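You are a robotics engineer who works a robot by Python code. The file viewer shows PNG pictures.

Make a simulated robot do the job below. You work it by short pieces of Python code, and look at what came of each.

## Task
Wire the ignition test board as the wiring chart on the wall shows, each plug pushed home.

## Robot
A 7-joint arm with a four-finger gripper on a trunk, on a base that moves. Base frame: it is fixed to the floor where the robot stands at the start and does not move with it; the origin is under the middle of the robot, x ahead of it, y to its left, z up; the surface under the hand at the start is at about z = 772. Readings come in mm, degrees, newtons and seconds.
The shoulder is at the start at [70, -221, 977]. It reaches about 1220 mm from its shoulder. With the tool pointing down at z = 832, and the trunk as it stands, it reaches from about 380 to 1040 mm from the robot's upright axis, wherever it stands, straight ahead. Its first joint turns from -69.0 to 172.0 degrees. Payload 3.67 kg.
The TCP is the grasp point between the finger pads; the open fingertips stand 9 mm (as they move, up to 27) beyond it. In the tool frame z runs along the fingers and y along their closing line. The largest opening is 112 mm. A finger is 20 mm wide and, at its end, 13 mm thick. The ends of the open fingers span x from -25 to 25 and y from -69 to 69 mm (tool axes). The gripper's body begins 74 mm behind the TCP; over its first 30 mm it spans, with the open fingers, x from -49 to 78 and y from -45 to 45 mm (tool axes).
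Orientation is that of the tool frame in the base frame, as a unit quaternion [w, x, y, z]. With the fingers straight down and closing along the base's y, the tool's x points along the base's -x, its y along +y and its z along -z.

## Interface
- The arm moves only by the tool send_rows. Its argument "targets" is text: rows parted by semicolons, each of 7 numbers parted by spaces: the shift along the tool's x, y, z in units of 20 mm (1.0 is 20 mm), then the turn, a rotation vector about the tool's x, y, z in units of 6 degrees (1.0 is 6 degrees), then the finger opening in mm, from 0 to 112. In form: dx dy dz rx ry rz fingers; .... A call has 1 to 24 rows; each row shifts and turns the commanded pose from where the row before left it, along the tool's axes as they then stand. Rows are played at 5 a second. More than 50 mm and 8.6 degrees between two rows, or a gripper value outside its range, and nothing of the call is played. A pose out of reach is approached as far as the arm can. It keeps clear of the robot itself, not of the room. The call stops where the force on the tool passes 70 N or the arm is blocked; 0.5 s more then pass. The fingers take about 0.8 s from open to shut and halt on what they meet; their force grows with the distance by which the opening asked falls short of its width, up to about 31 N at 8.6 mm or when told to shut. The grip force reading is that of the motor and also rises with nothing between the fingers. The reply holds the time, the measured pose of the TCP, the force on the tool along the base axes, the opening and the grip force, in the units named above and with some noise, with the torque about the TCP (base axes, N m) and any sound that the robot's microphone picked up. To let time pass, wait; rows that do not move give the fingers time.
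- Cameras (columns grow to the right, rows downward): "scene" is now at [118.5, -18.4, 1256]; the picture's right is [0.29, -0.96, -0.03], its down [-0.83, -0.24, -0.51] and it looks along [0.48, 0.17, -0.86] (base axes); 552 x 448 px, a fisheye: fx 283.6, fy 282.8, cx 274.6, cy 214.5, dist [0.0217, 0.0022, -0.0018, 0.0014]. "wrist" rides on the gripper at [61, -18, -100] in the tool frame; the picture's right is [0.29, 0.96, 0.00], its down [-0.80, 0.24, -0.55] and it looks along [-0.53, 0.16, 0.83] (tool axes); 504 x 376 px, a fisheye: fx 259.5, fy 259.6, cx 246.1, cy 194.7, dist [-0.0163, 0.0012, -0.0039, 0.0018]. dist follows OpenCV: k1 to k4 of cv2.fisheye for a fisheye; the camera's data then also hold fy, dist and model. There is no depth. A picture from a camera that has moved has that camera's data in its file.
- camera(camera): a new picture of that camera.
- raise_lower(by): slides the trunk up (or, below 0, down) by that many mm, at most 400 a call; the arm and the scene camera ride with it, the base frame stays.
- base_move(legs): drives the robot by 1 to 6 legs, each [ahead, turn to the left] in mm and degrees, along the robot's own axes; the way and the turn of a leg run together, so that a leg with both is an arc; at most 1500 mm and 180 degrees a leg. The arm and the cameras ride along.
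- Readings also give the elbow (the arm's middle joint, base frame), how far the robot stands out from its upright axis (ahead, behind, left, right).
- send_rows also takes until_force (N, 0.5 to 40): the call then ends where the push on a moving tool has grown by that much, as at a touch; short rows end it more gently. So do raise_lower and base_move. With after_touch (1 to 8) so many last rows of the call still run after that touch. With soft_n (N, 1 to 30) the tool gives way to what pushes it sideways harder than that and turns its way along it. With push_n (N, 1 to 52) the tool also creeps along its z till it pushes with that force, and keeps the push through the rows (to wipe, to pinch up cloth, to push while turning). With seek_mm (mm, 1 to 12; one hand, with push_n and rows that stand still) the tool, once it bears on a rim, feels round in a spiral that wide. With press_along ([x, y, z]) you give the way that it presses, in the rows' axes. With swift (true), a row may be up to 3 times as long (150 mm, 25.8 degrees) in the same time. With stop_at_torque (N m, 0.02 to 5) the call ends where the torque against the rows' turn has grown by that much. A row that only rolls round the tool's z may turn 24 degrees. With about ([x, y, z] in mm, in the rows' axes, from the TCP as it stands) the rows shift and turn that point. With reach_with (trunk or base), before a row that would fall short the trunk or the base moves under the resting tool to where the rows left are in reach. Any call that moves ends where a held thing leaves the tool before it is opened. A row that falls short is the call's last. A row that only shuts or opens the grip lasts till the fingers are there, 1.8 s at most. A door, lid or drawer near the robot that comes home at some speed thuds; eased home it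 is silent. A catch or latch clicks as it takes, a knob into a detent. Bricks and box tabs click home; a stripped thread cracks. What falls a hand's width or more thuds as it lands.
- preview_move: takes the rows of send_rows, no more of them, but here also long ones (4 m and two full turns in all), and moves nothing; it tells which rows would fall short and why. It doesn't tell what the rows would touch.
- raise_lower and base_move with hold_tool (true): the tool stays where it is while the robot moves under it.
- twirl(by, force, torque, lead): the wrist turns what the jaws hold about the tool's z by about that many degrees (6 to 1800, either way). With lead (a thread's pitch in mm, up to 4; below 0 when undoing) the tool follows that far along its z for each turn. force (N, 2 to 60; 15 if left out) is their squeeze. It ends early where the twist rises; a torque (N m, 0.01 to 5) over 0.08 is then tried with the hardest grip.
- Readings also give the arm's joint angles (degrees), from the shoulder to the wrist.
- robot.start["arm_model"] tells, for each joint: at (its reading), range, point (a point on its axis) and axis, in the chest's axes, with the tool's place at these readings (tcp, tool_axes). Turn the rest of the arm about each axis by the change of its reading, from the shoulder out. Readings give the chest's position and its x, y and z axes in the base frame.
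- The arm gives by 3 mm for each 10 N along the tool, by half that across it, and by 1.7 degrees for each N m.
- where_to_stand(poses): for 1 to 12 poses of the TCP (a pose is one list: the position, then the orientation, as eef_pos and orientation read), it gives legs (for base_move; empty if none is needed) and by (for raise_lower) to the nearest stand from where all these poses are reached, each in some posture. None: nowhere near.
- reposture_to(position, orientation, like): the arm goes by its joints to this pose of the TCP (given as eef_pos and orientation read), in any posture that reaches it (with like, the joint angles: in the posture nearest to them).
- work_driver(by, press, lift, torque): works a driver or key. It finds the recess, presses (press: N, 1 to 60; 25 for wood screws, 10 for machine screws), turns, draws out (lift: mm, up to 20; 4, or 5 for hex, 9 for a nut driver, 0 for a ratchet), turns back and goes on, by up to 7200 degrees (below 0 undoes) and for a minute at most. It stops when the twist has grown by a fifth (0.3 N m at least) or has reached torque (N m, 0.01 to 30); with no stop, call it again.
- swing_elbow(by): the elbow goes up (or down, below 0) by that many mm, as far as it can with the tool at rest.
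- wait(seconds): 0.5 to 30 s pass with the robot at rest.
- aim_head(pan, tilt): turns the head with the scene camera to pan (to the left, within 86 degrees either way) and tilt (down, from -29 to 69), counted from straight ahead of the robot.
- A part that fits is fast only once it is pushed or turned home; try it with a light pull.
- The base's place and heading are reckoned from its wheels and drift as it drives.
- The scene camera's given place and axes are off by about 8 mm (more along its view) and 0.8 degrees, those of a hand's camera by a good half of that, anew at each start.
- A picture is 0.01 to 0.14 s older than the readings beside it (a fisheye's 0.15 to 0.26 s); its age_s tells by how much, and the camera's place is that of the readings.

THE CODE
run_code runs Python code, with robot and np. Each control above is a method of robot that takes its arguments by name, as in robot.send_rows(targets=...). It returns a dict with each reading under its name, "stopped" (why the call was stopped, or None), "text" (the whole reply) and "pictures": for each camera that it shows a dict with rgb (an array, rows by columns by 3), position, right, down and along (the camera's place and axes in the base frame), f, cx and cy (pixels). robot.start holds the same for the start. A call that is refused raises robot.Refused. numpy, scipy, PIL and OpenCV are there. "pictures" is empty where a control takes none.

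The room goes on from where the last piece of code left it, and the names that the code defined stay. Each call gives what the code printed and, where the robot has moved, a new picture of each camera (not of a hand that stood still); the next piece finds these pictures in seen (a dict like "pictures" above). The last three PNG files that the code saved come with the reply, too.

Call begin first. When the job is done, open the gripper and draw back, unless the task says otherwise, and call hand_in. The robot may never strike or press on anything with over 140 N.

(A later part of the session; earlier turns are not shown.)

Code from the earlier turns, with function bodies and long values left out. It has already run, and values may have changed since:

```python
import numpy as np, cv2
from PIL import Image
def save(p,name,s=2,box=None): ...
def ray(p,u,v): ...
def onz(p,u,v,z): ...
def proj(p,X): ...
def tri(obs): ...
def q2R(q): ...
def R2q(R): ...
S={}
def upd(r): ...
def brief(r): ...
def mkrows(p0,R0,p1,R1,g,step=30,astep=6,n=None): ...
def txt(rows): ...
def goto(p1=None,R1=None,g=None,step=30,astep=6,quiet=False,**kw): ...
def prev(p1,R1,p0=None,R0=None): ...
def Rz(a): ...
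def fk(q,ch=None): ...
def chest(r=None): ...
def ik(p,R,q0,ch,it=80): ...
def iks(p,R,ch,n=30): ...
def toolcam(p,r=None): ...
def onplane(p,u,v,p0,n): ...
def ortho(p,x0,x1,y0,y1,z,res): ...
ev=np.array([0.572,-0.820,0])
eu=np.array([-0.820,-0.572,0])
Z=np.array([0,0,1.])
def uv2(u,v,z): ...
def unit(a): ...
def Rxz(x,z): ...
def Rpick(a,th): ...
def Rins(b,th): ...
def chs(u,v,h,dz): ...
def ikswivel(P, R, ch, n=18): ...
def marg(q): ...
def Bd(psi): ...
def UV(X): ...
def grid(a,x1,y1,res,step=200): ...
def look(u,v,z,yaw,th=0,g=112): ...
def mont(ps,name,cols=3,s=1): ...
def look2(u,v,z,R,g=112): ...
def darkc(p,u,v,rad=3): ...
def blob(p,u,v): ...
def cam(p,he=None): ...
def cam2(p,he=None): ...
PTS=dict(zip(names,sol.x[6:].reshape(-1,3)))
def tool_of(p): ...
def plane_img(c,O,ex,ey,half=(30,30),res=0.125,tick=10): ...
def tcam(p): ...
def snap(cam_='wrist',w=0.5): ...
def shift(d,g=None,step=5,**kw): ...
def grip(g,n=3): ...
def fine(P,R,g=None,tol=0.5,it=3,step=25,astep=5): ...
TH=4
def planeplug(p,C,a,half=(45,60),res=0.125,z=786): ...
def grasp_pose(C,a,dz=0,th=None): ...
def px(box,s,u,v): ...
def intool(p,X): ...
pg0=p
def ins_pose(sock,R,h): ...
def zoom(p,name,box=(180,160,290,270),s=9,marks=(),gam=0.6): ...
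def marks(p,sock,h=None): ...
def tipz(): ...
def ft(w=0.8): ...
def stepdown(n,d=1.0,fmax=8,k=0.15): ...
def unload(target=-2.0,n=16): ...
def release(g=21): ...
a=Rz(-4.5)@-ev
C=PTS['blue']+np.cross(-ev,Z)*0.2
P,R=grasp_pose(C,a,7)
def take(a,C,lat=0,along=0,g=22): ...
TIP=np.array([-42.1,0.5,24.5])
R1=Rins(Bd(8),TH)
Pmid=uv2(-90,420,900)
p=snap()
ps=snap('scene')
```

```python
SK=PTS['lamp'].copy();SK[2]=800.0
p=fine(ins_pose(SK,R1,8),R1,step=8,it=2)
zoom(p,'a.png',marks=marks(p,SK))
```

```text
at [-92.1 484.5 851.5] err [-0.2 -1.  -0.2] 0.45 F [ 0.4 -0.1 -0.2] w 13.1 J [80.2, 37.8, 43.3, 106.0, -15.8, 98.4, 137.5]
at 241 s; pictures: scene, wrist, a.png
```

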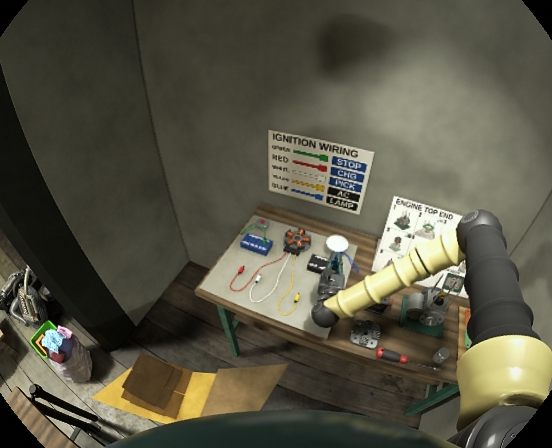

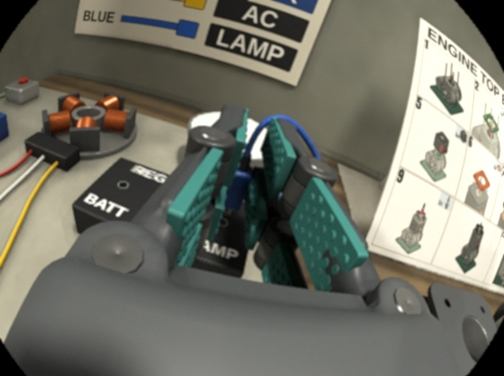

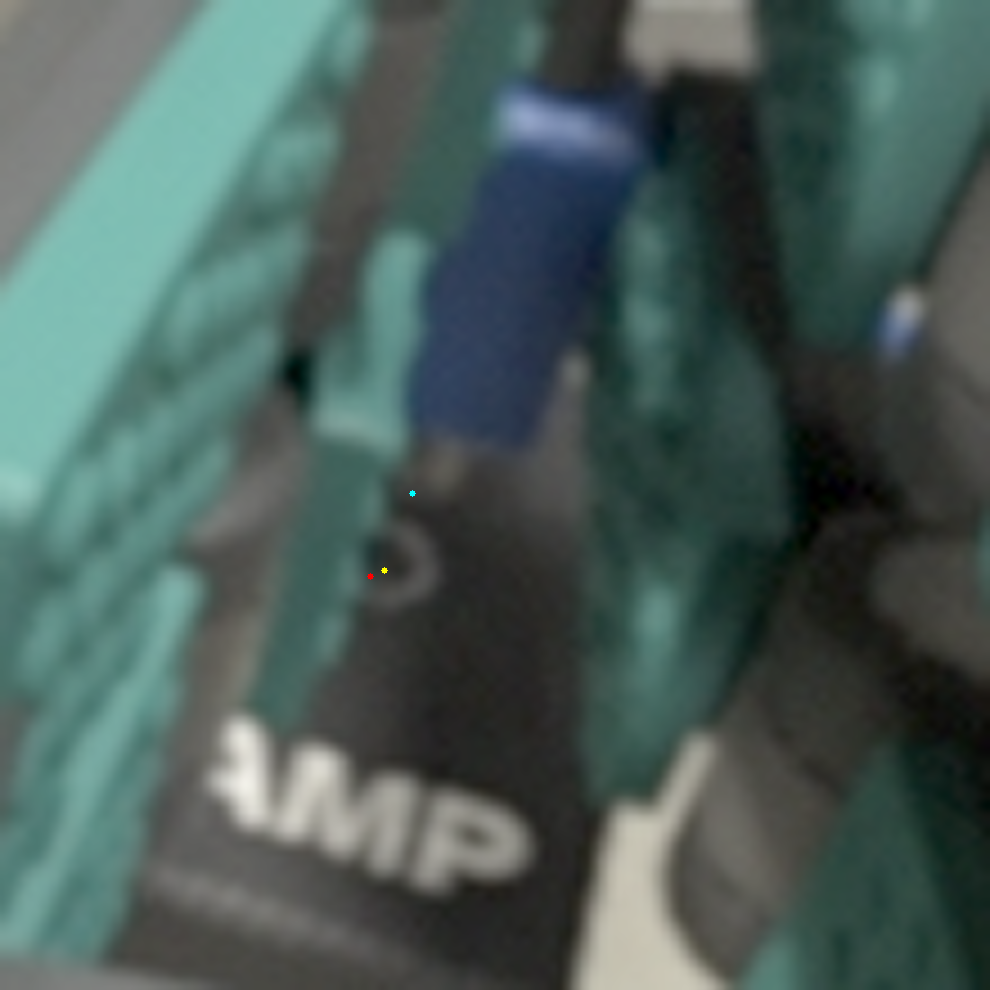

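```python
ZB9=(180,160,290,270)
def err(p,u,v,sock):
    X=onz(cam(p),*px(ZB9,9,u,v),sock[2]);T=p['Pt']+p['Rt']@TIP;d=X-T;print('socket - tip',UV(d));d[2]=0;return d
d=err(p,391,564,SK)
shift(-5*Z+d*0.7,step=1.5);p=snap();print(UV(tipz()),p['F']);zoom(p,'a.png',marks=marks(p,SK))
stepdown(7,fmax=5)
p=snap();zoom(p,'b.png',marks=marks(p,SK))
```

```text
socket - tip [ 0.3  0.9 -7.9]
[-95.1 506.1 802.8] [ 0.3 -0.2 -0.4]
0 tip [-95.3 504.4 801.5] Fuvz [-0.6  0.   0.6] Tuvz [-0.02  0.    0.  ] 13.1 [] 
1 tip [-95.3 504.3 801.6] Fuvz [-0.1 -1.  -0.1] Tuvz [-0.03 -0.02  0.  ] 13.1 [] 
2 tip [-94.8 503.3 800. ] Fuvz [-1.3 -2.1  0.8] Tuvz [-0.07  0.07  0.02] 13.1 [] 
3 tip [-93.9 502.8 798.9] Fuvz [-0.8 -1.4  1.6] Tuvz [-0.03  0.07  0.08] 13.1 [] 
4 tip [-95.1 503.4 799.6] Fuvz [-0.6 -1.6  3.3] Tuvz [0.   0.04 0.05] 13.1 [] 
5 tip [-95.  503.5 799.2] Fuvz [-1.  -0.8  3.5] Tuvz [0.02 0.08 0.05] 13.1 [] 
6 tip [-95.8 503.5 798.1] Fuvz [-0.4 -1.1  4.1] Tuvz [0.04 0.03 0.03] 13.1 []
at 250 s; pictures: scene, wrist, a.png, b.png
```

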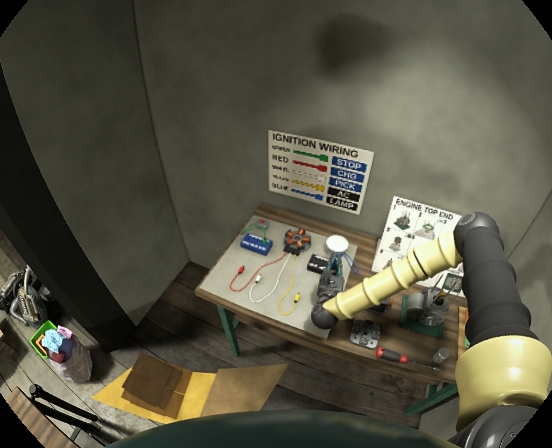

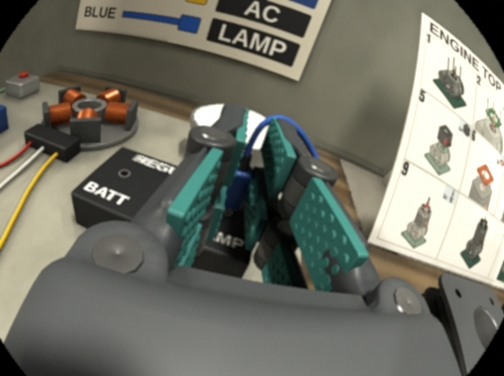

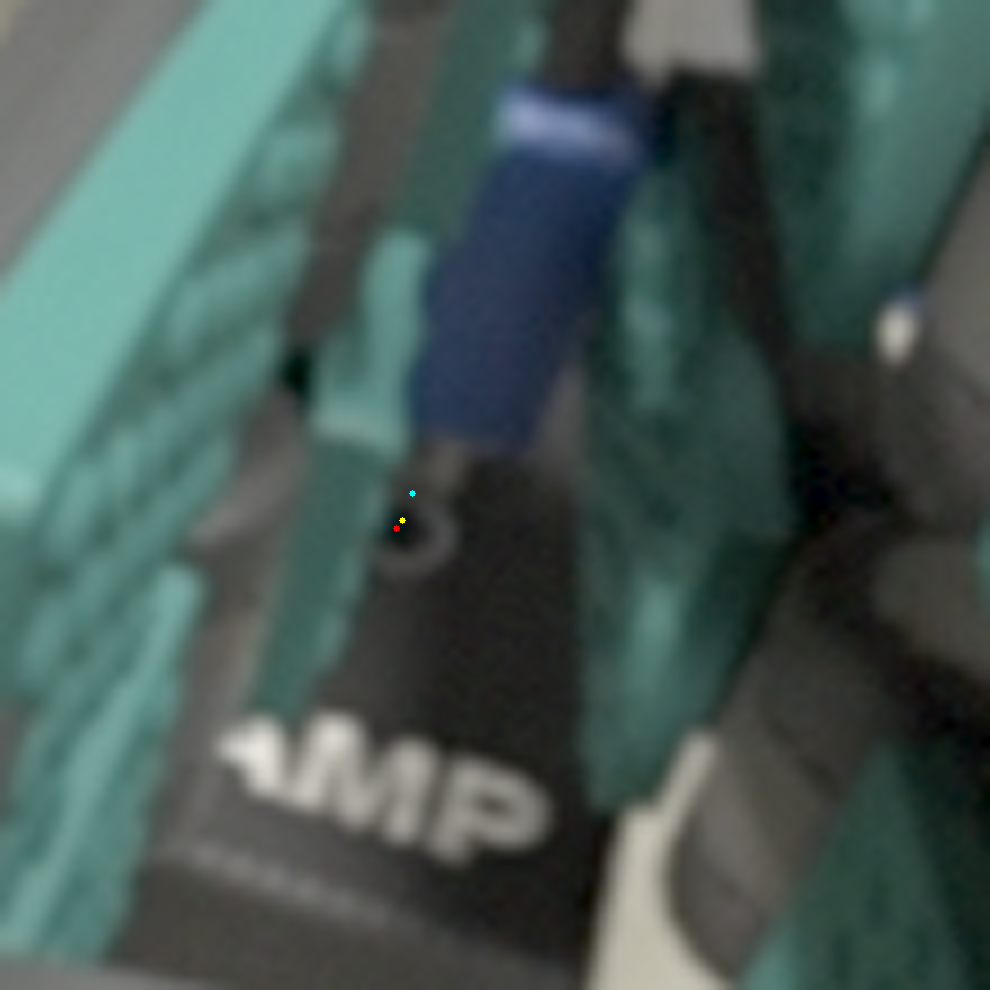

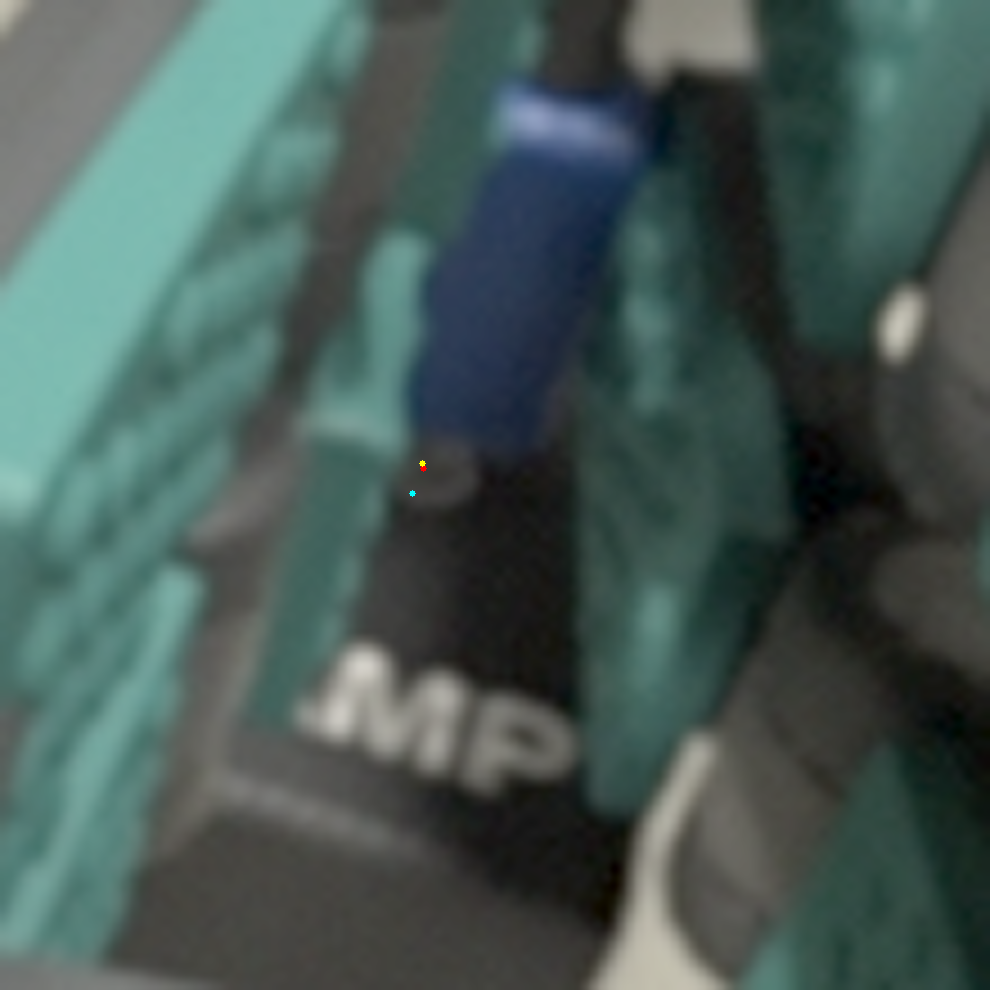

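```python
stepdown(16,fmax=18)
p=snap();zoom(p,'a.png',marks=marks(p,SK))
```

```text
0 tip [-94.5 503.3 797. ] Fuvz [-0.6 -0.5  6. ] Tuvz [0.09 0.   0.  ] 13.1 [] 
1 tip [-94.5 503.2 796.6] Fuvz [ 1.  -3.3  6.8] Tuvz [ 0.06  0.   -0.02] 13.1 [] 
2 tip [-95.6 504.4 796. ] Fuvz [ 0.8 -0.7  8.5] Tuvz [ 0.17 -0.01 -0.01] 13.1 [] 
3 tip [-95.6 504.4 795.9] Fuvz [-0.3 -2.2 10.6] Tuvz [0.2  0.07 0.  ] 13.1 [] 
4 tip [-94.5 503.4 794.9] Fuvz [ 0.5 -2.4 11.7] Tuvz [ 0.22  0.05 -0.01] 13.1 [] 
5 tip [-95.3 503.2 793.5] Fuvz [-1.2  1.7  8.1] Tuvz [0.26 0.05 0.04] 13.1 [] 
6 tip [-95.6 503.8 791.7] Fuvz [ 2.4 -0.2  9. ] Tuvz [ 0.23 -0.04 -0.04] 13.1 ['heard: snap'] 
7 tip [-95.7 502.9 789.5] Fuvz [-1.1  1.5  9. ] Tuvz [0.23 0.02 0.01] 13.1 [] 
8 tip [-95.7 502.9 789.4] Fuvz [-0.5  0.6  9.9] Tuvz [ 0.22  0.08 -0.02] 13.1 [] 
9 tip [-95.6 503.  789.4] Fuvz [ 0.9 -1.1 14.2] Tuvz [ 0.29 -0.01 -0.02] 13.1 [] 
10 tip [-95.5 502.9 789.3] Fuvz [ 1.  -1.  16.6] Tuvz [ 0.36  0.03 -0.05] 13.1 [] 
11 tip [-95.8 503.  789.3] Fuvz [ 1.4 -1.  18.8] Tuvz [ 0.42  0.01 -0.02] 13.1 []
at 263 s; pictures: scene, wrist, a.png
```

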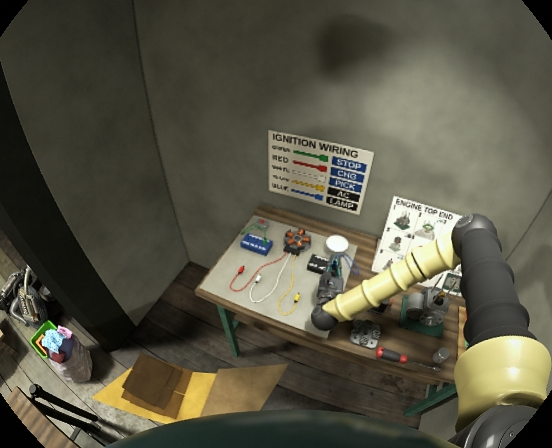

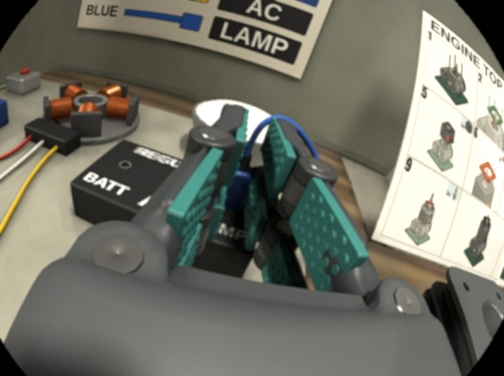

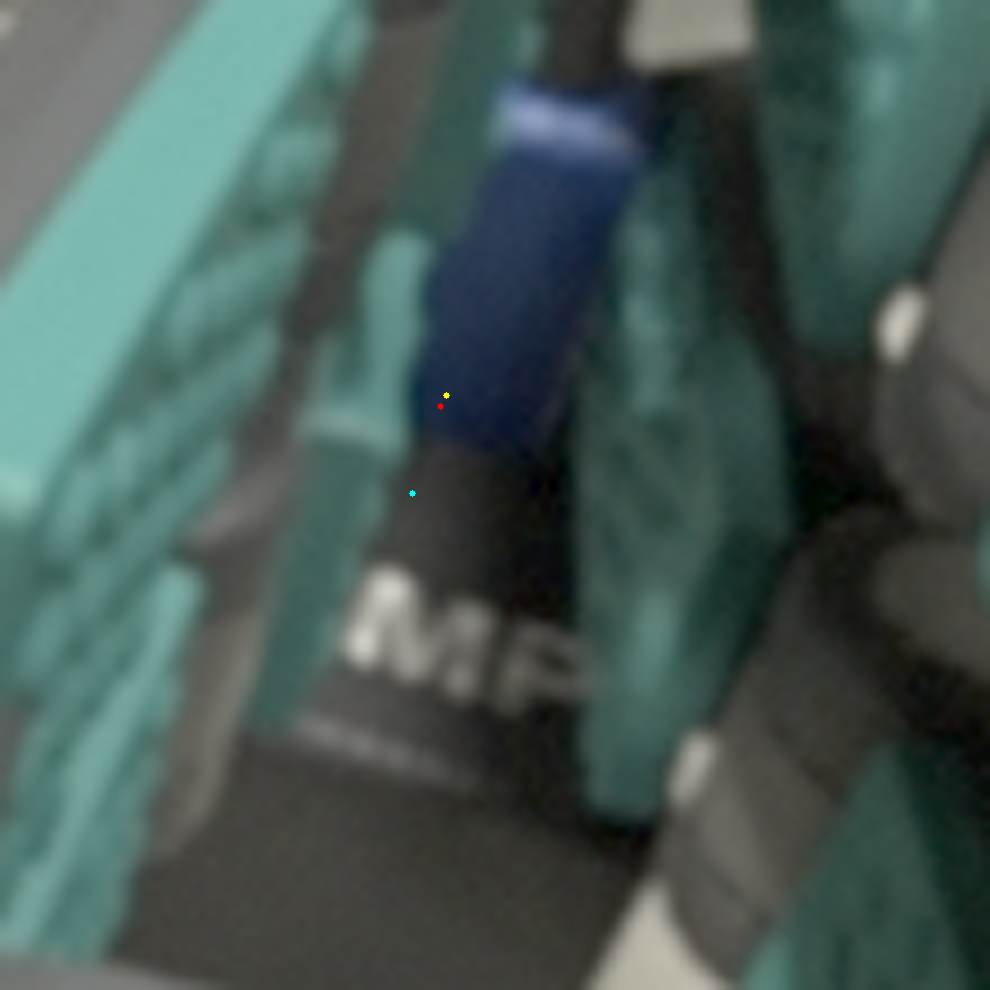

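```python
unload()
def release(g=21,back=35):
    r=shift(-3*Z,step=1);F,T=ft(0.5);print('reseat',UV(tipz()),UV(F))
    r=shift(1.0*Z,step=1)
    r=grip(g,4);print('w',r['grip_width'],r['ft_force'])
    b=S['R'][:,2].copy();b[2]=0;b=unit(b)
    r=shift(-b*back+3*Z,step=3);print(r['ft_force'],r['stopped'])
release()
p=snap();save(p,'a.png',2)
```

```text
unload [-95.8 503.  789.3] [ 2.4 -0.7 18.7]
   unload [-95.8 503.  789.3] [ 0.7 -0.6 13.3]
   unload [-95.6 503.  789.3] [-0.5 -0.   6.7]
   unload [-95.6 503.  789.3] [-0.6  1.   4.3]
   unload [-95.5 502.9 789.3] [-0.9 -0.8  0.8]
   unload [-95.7 502.9 789.3] [-1.   0.2  0.9]
   unload [-95.6 502.8 789.3] [-2.  -0.2 -2.5]
reseat [-95.5 502.8 789.3] [-1.2 -0.3  3.6]
w 21.3 [-0.6, 0.3, -0.2]
[0.8, 0.8, 0.1] None
at 274 s; pictures: scene, wrist, a.png
```

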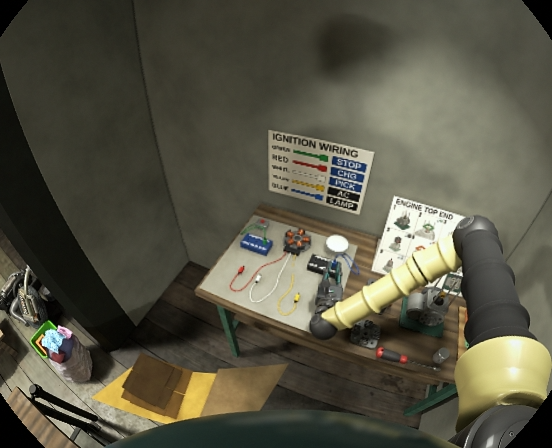

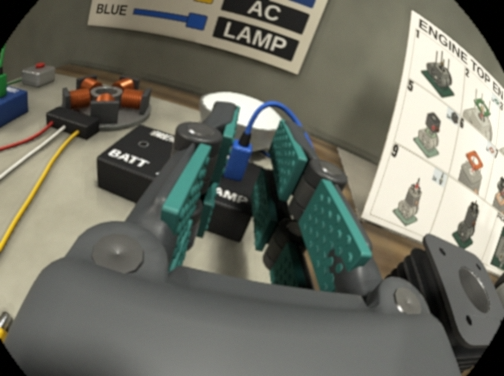

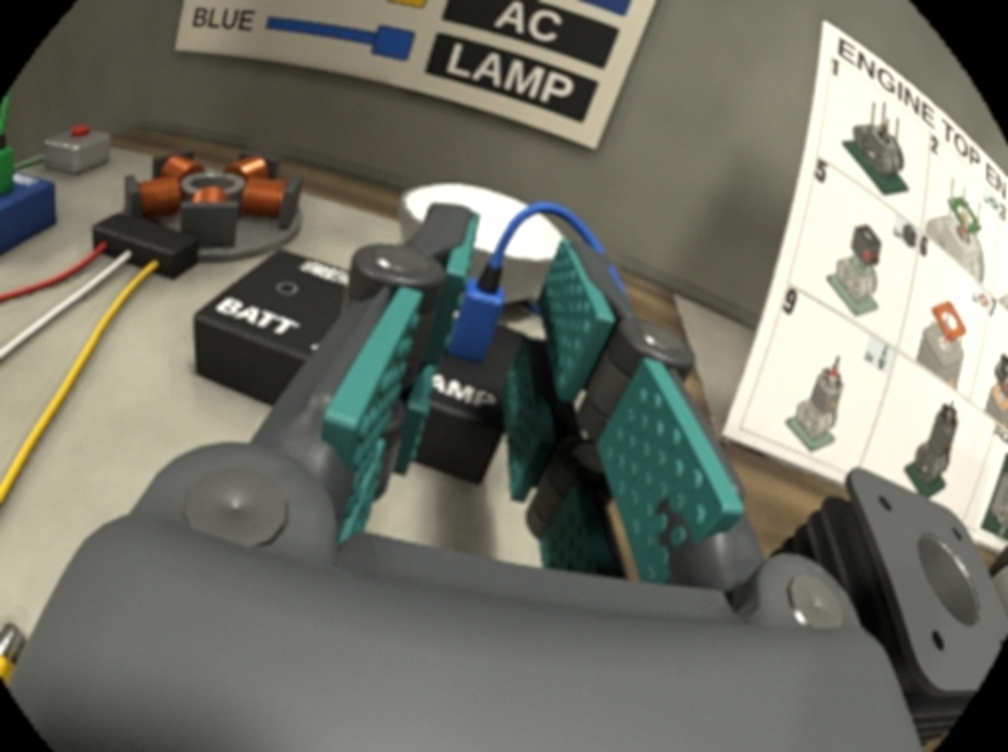

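```python
def to_pick(C,a,first=True):
    b=S['R'][:,2].copy();b[2]=0;b=unit(b)
    shift(-b*15+50*Z,step=12)
    Pm=C+Z*120;Pm=Pm+ev*(380-Pm@ev)
    goto(Pm,Rpick(Rz(30)@-ev,0),g=60,quiet=True)
    goto(Pm,Rpick(Rz(120)@-ev,0),g=60,astep=8,quiet=True)
    P,R=grasp_pose(C,a,40)
    goto(P+30*Z,R,astep=8,quiet=True)
    return fine(P,R,g=60,it=1)
C=PTS['yellow'].copy();a=ev.copy()
p=to_pick(C,a)
Image.fromarray(planeplug(p,C,a,half=(60,70),res=0.15)).save('a.png');save(p,'b.png',2)
```

```text
at [-174.5  318.9  841.2] err [ 0.2 -3.  -0.3] 0.05 F [-0.3  1.  -0.3] w 59.9 J [99.7, 32.1, 45.4, 110.7, 78.6, 51.7, -69.9]
at 285 s; pictures: scene, wrist, a.png, b.png
```

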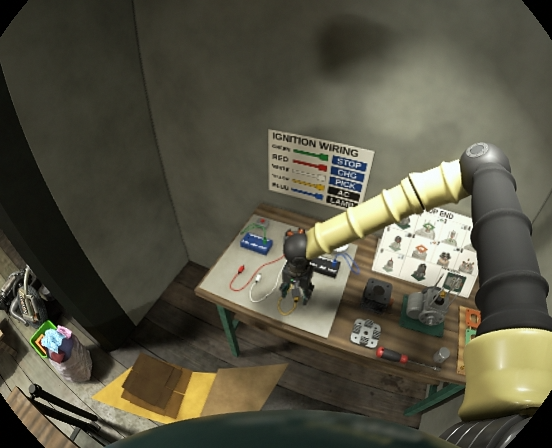

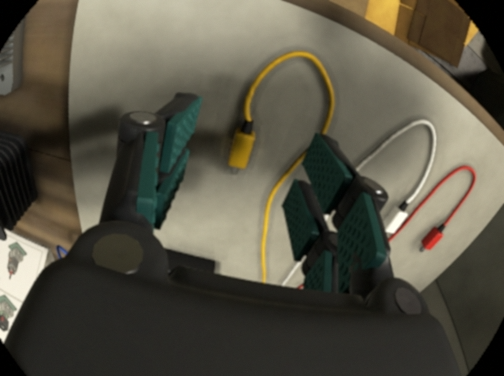

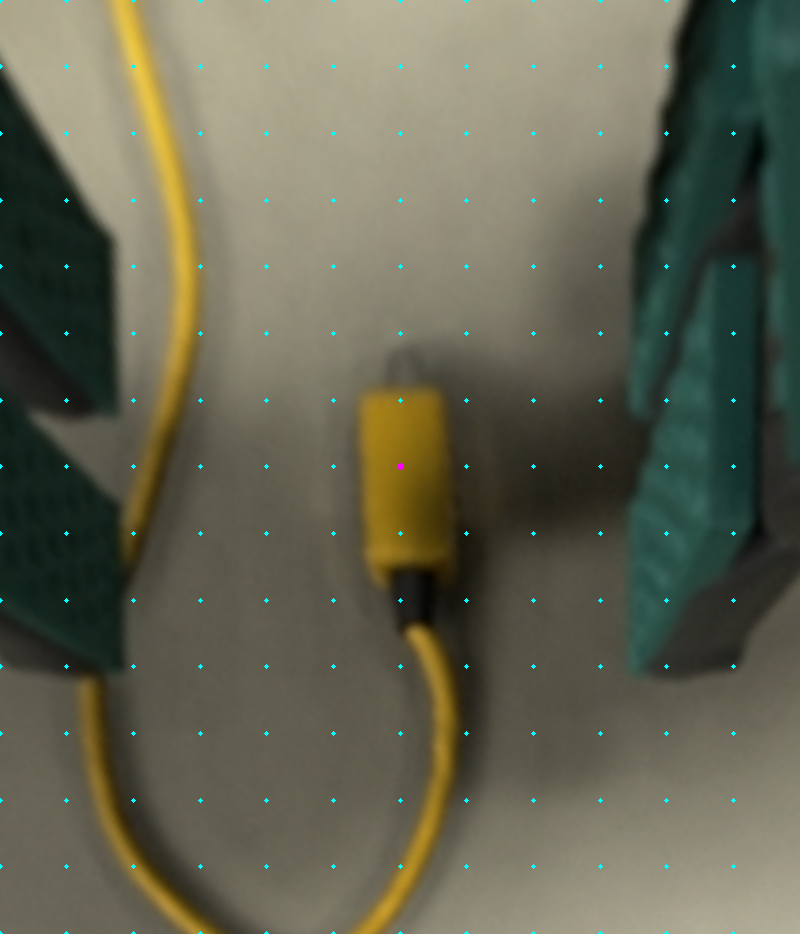

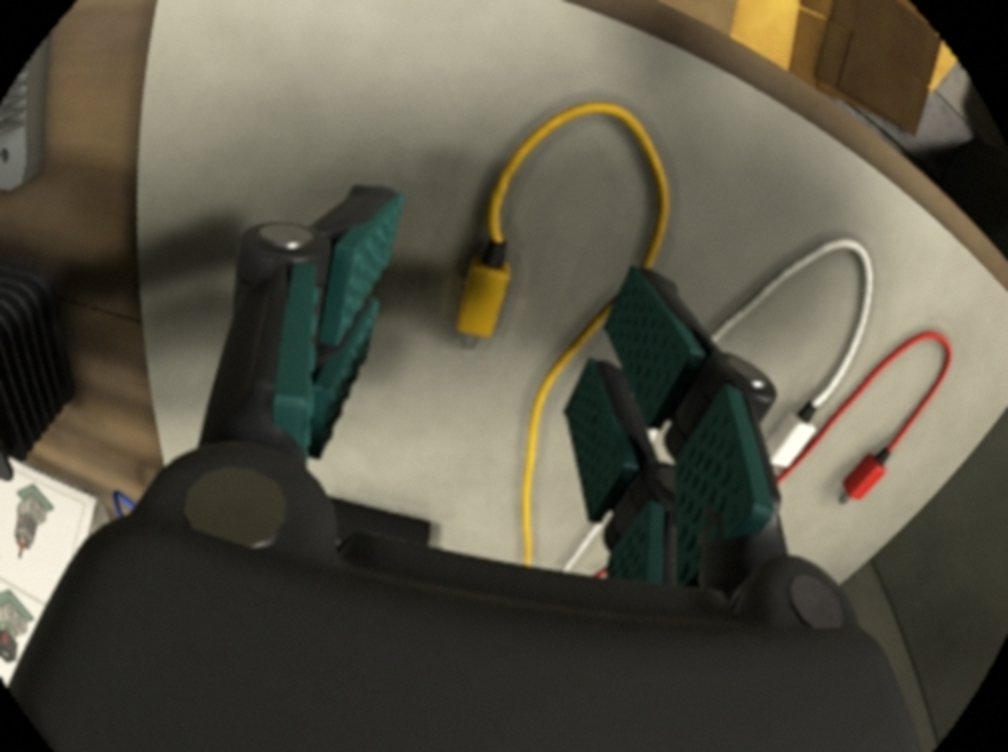

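```python
a=Rz(2.3)@ev;C=PTS['yellow']+eu*0.4-ev*0.5
P,R=grasp_pose(C,a,7)
p=fine(P,R,g=26,it=2,step=10)
Image.fromarray(planeplug(p,C,a)).save('a.png')
```

```text
at [-174.8  316.2  809.1] err [ 0.2 -0.3  0.7] 0.41 F [ 0.2 -0.1 -0.1] w 25.9 J [97.4, 30.8, 44.3, 109.1, 75.7, 49.7, -70.2]
at 288 s; pictures: scene, wrist, a.png
```

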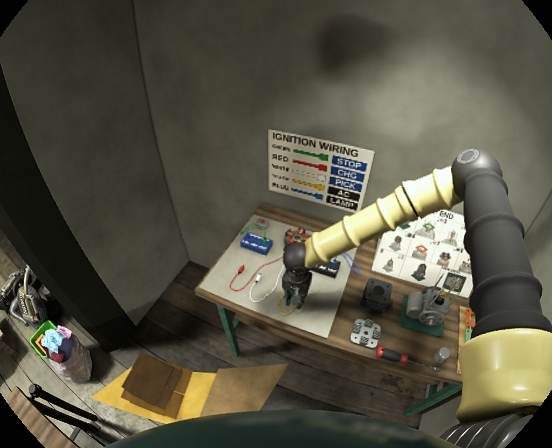

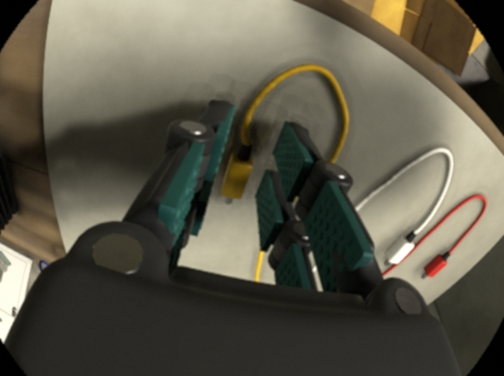

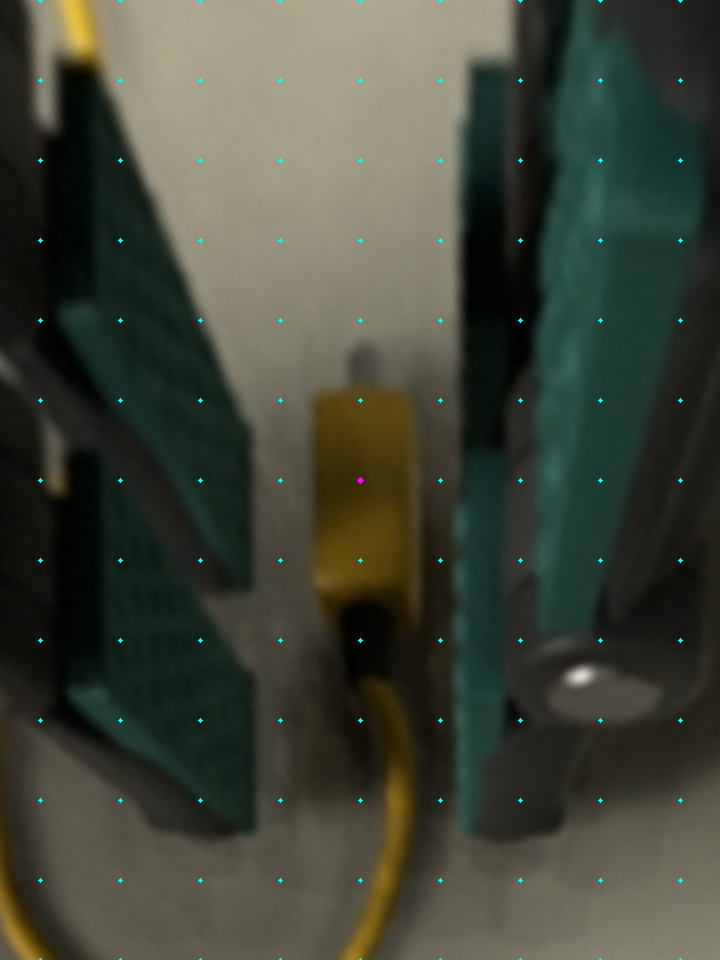

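```python
p=take(a,C,0.7,-2.5)
zoom(p,'a.png',marks=[(proj(tcam(p),TIP),(0,255,255))],gam=0.7)
```

```text
touch [-174.9  314.   801.8] [0.5, -0.6, -0.5] True
[-174.6  315.4  801.1] [-0.5 -0.5  0.3]
w 13.4 30.7 [0.1, -0.6, -0.2]
[-174.9  315.8  801.4] [-0.4  0.3  0.1] axis [-0.997  0.002  0.076]
at 297 s; pictures: scene, wrist, a.png
```

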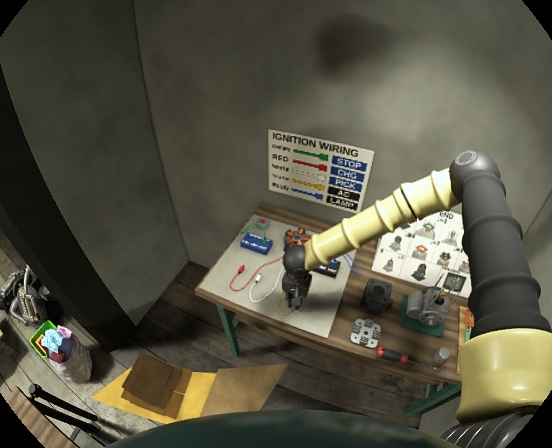

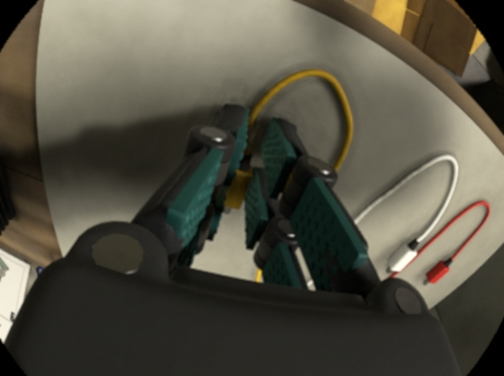

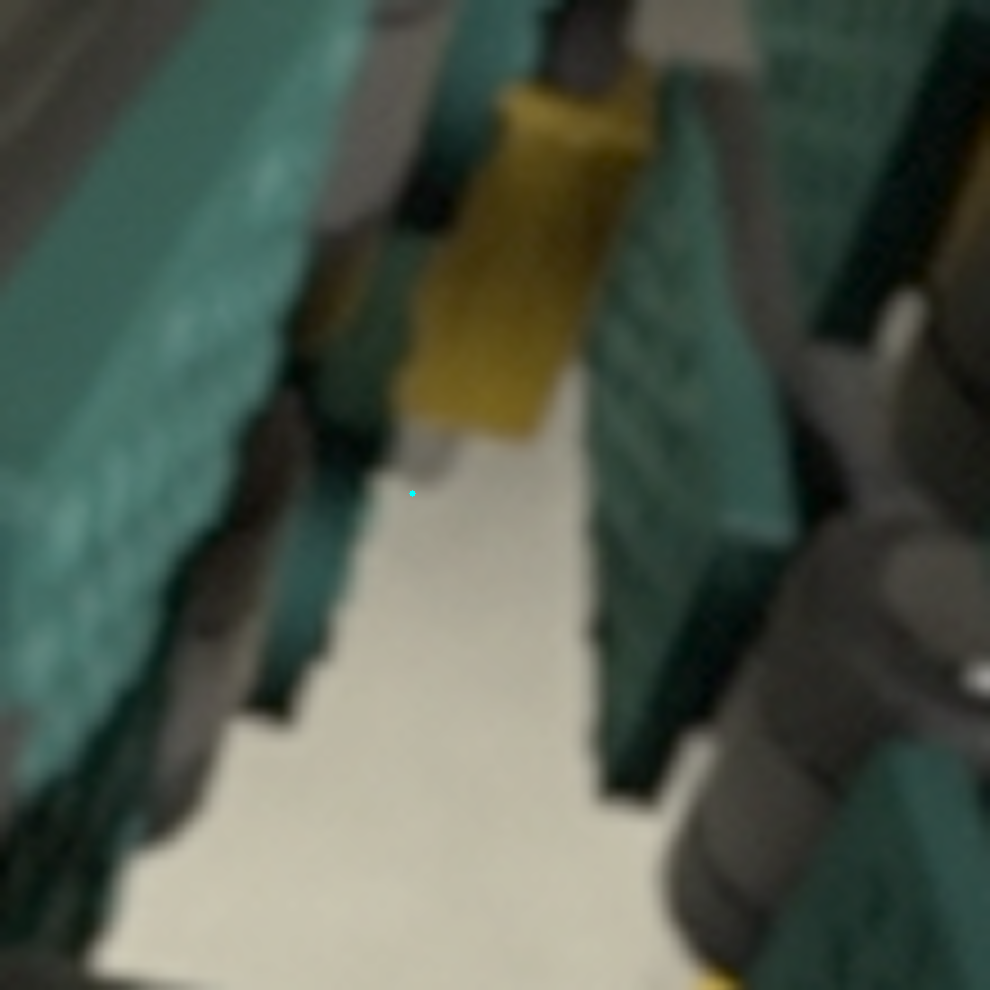

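```python
TIP=np.array([-41.3,0.7,24.9])
shift([0,0,30],step=8)
Pm=uv2(-160,320,930)
goto(Pm,None,step=15,quiet=True);p1=snap();s1=snap('scene')
goto(Pm,Rpick(Rz(-90)@ev,TH),astep=5,quiet=True);p2=snap();s2=snap('scene');print(p2['F'])
r=goto(uv2(-150,350,930),Rpick(Rz(-175)@ev,TH),astep=5);p3=snap();s3=snap('scene');print(p3['F'])
mont([p1,p2,p3],'a.png')
Image.fromarray(np.hstack([s['rgb'][200:350,220:370] for s in (s1,s2,s3)])).resize((1575,525),Image.BICUBIC).save('b.png')
```

```text
[-0.2  0.  -0.9]
t 309.9 pos [322.9, -201.1, 930.8] q [-0.016, 0.905, -0.423, -0.032] F [0.3, 0.5, 0.1] T [-0.02, -0.01, 0.0] w 13.4 ff 30.7 stop None
   J [108.0, 38.0, 46.0, 110.2, 98.5, 55.0, 87.0] elbow [9.5, -433.9, 1428.2]
[ 0.2 -0.1  0.4]
at 311 s; pictures: scene, wrist, a.png, b.png
```

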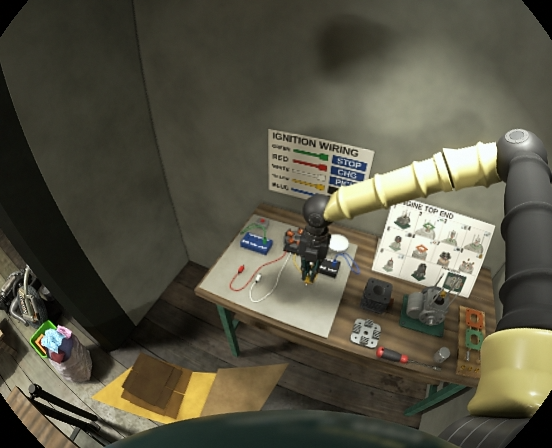

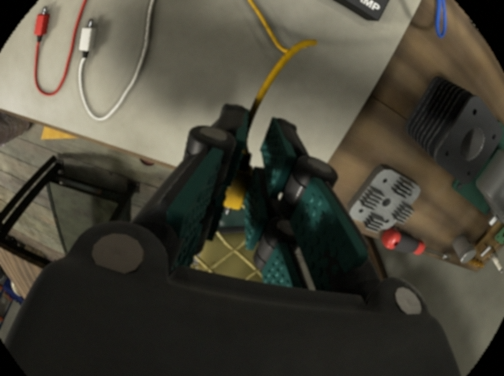

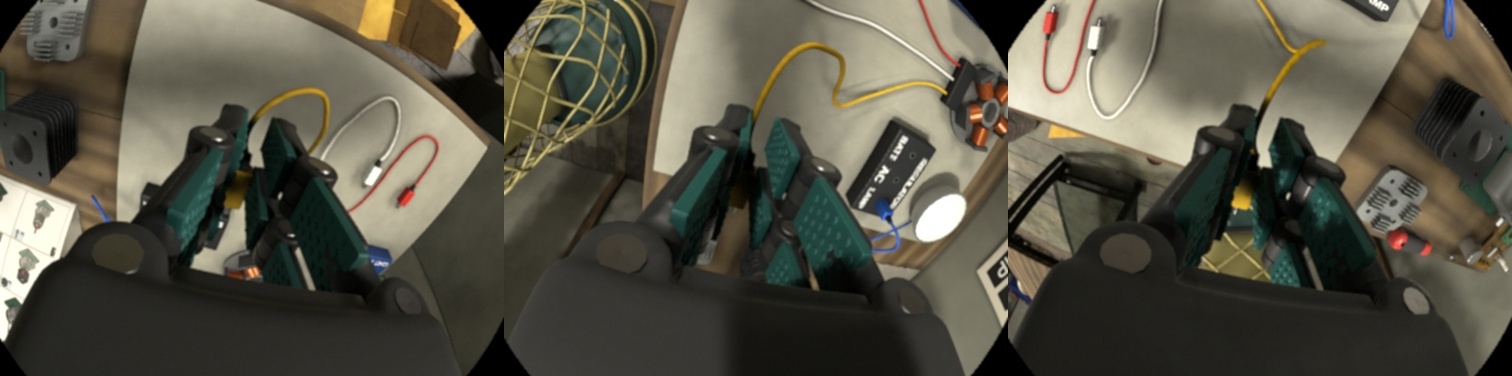

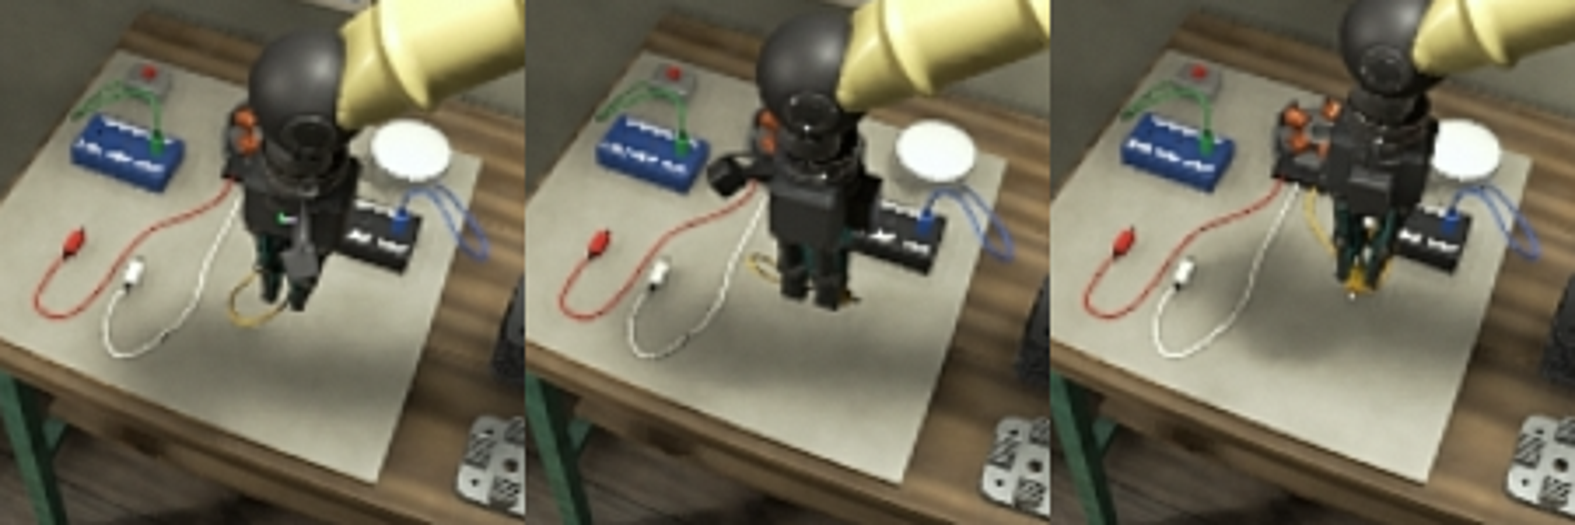

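```python
r=upd(robot.swing_elbow(by=-150));brief(r)
R1=Rins(Bd(0),TH);Pmid=uv2(-110,400,915)
print(prev(Pmid,R1))
r=goto(Pmid,R1,step=15,astep=5);p=snap();save(p,'a.png',2)
ps=snap('scene');save(ps,'b.png',6,(220,190,420,350))
```

```text
t 312.4 pos [323.0, -200.2, 930.9] q [-0.015, 0.904, -0.427, -0.034] F [0.1, 0.2, -0.1] T [-0.02, 0.0, 0.03] w 13.4 ff 31.0 stop None
   J [95.0, 45.5, 65.7, 110.7, 90.3, 69.5, 88.4] elbow [-34.9, -466.5, 1325.7]
every row is in reach
t 316.7 pos [318.2, -266.0, 915.7] q [0.313, 0.648, -0.338, 0.606] F [-0.4, 0.5, -0.4] T [-0.03, -0.01, 0.03] w 13.4 ff 30.8 stop None
   J [86.6, 32.7, 42.9, 118.3, -2.2, 115.2, 137.9] elbow [57.3, -417.7, 1250.3]
at 318 s; pictures: scene, wrist, a.png, b.png
```

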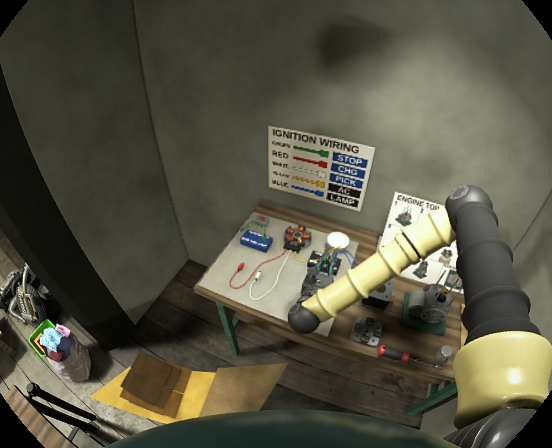

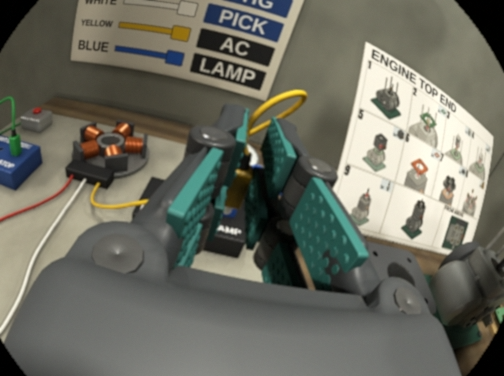

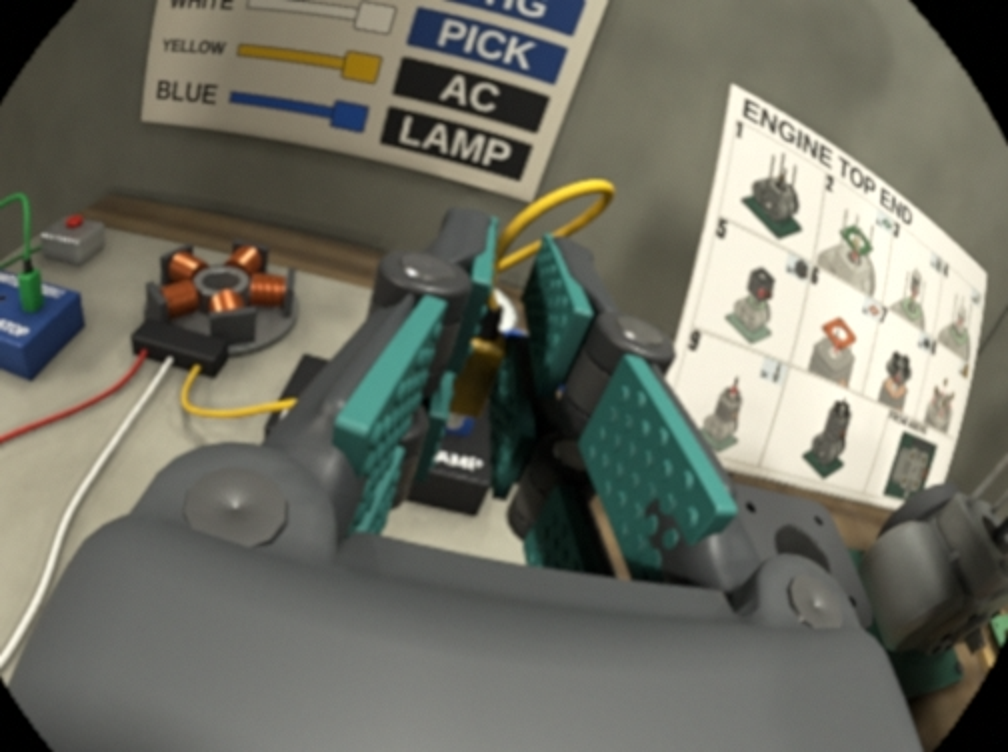

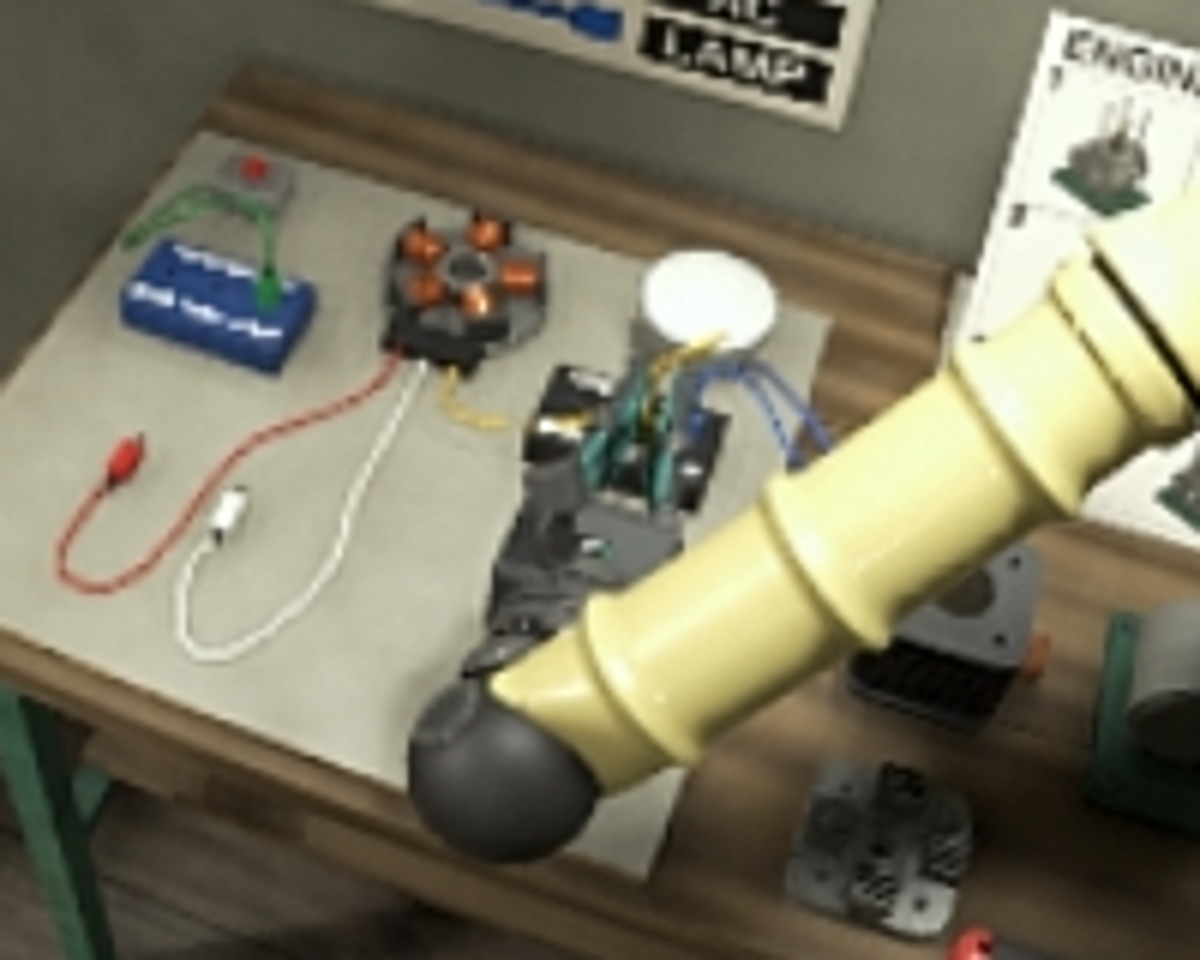

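```python
SK=PTS['ac'].copy();SK=uv2(-131.4,505.3,799.8)
R1=Rins(Bd(3),TH)
r=goto(ins_pose(SK,R1,65),R1,step=10);p=snap();save(p,'a.png',2)
r=goto(ins_pose(SK,R1,30),R1,step=8);p=snap();save(p,'c.png',2)
ps=snap('scene');save(ps,'b.png',6,(220,190,420,350))
```

```text
t 320.0 pos [384.0, -319.0, 908.0] q [0.3, 0.657, -0.318, 0.614] F [-0.6, -0.3, 0.2] T [0.01, 0.02, 0.01] w 13.4 ff 30.6 stop None
   J [88.1, 32.9, 42.2, 109.3, -3.8, 103.1, 137.3] elbow [55.7, -421.0, 1269.6]
t 322.2 pos [382.6, -320.5, 873.3] q [0.302, 0.655, -0.321, 0.614] F [0.2, -0.1, -0.4] T [-0.01, -0.04, -0.02] w 13.4 ff 30.4 stop None
   J [84.1, 31.3, 42.2, 105.2, -4.7, 103.1, 139.2] elbow [66.0, -409.3, 1244.3]
at 323 s; pictures: scene, wrist, a.png, c.png, b.png
```

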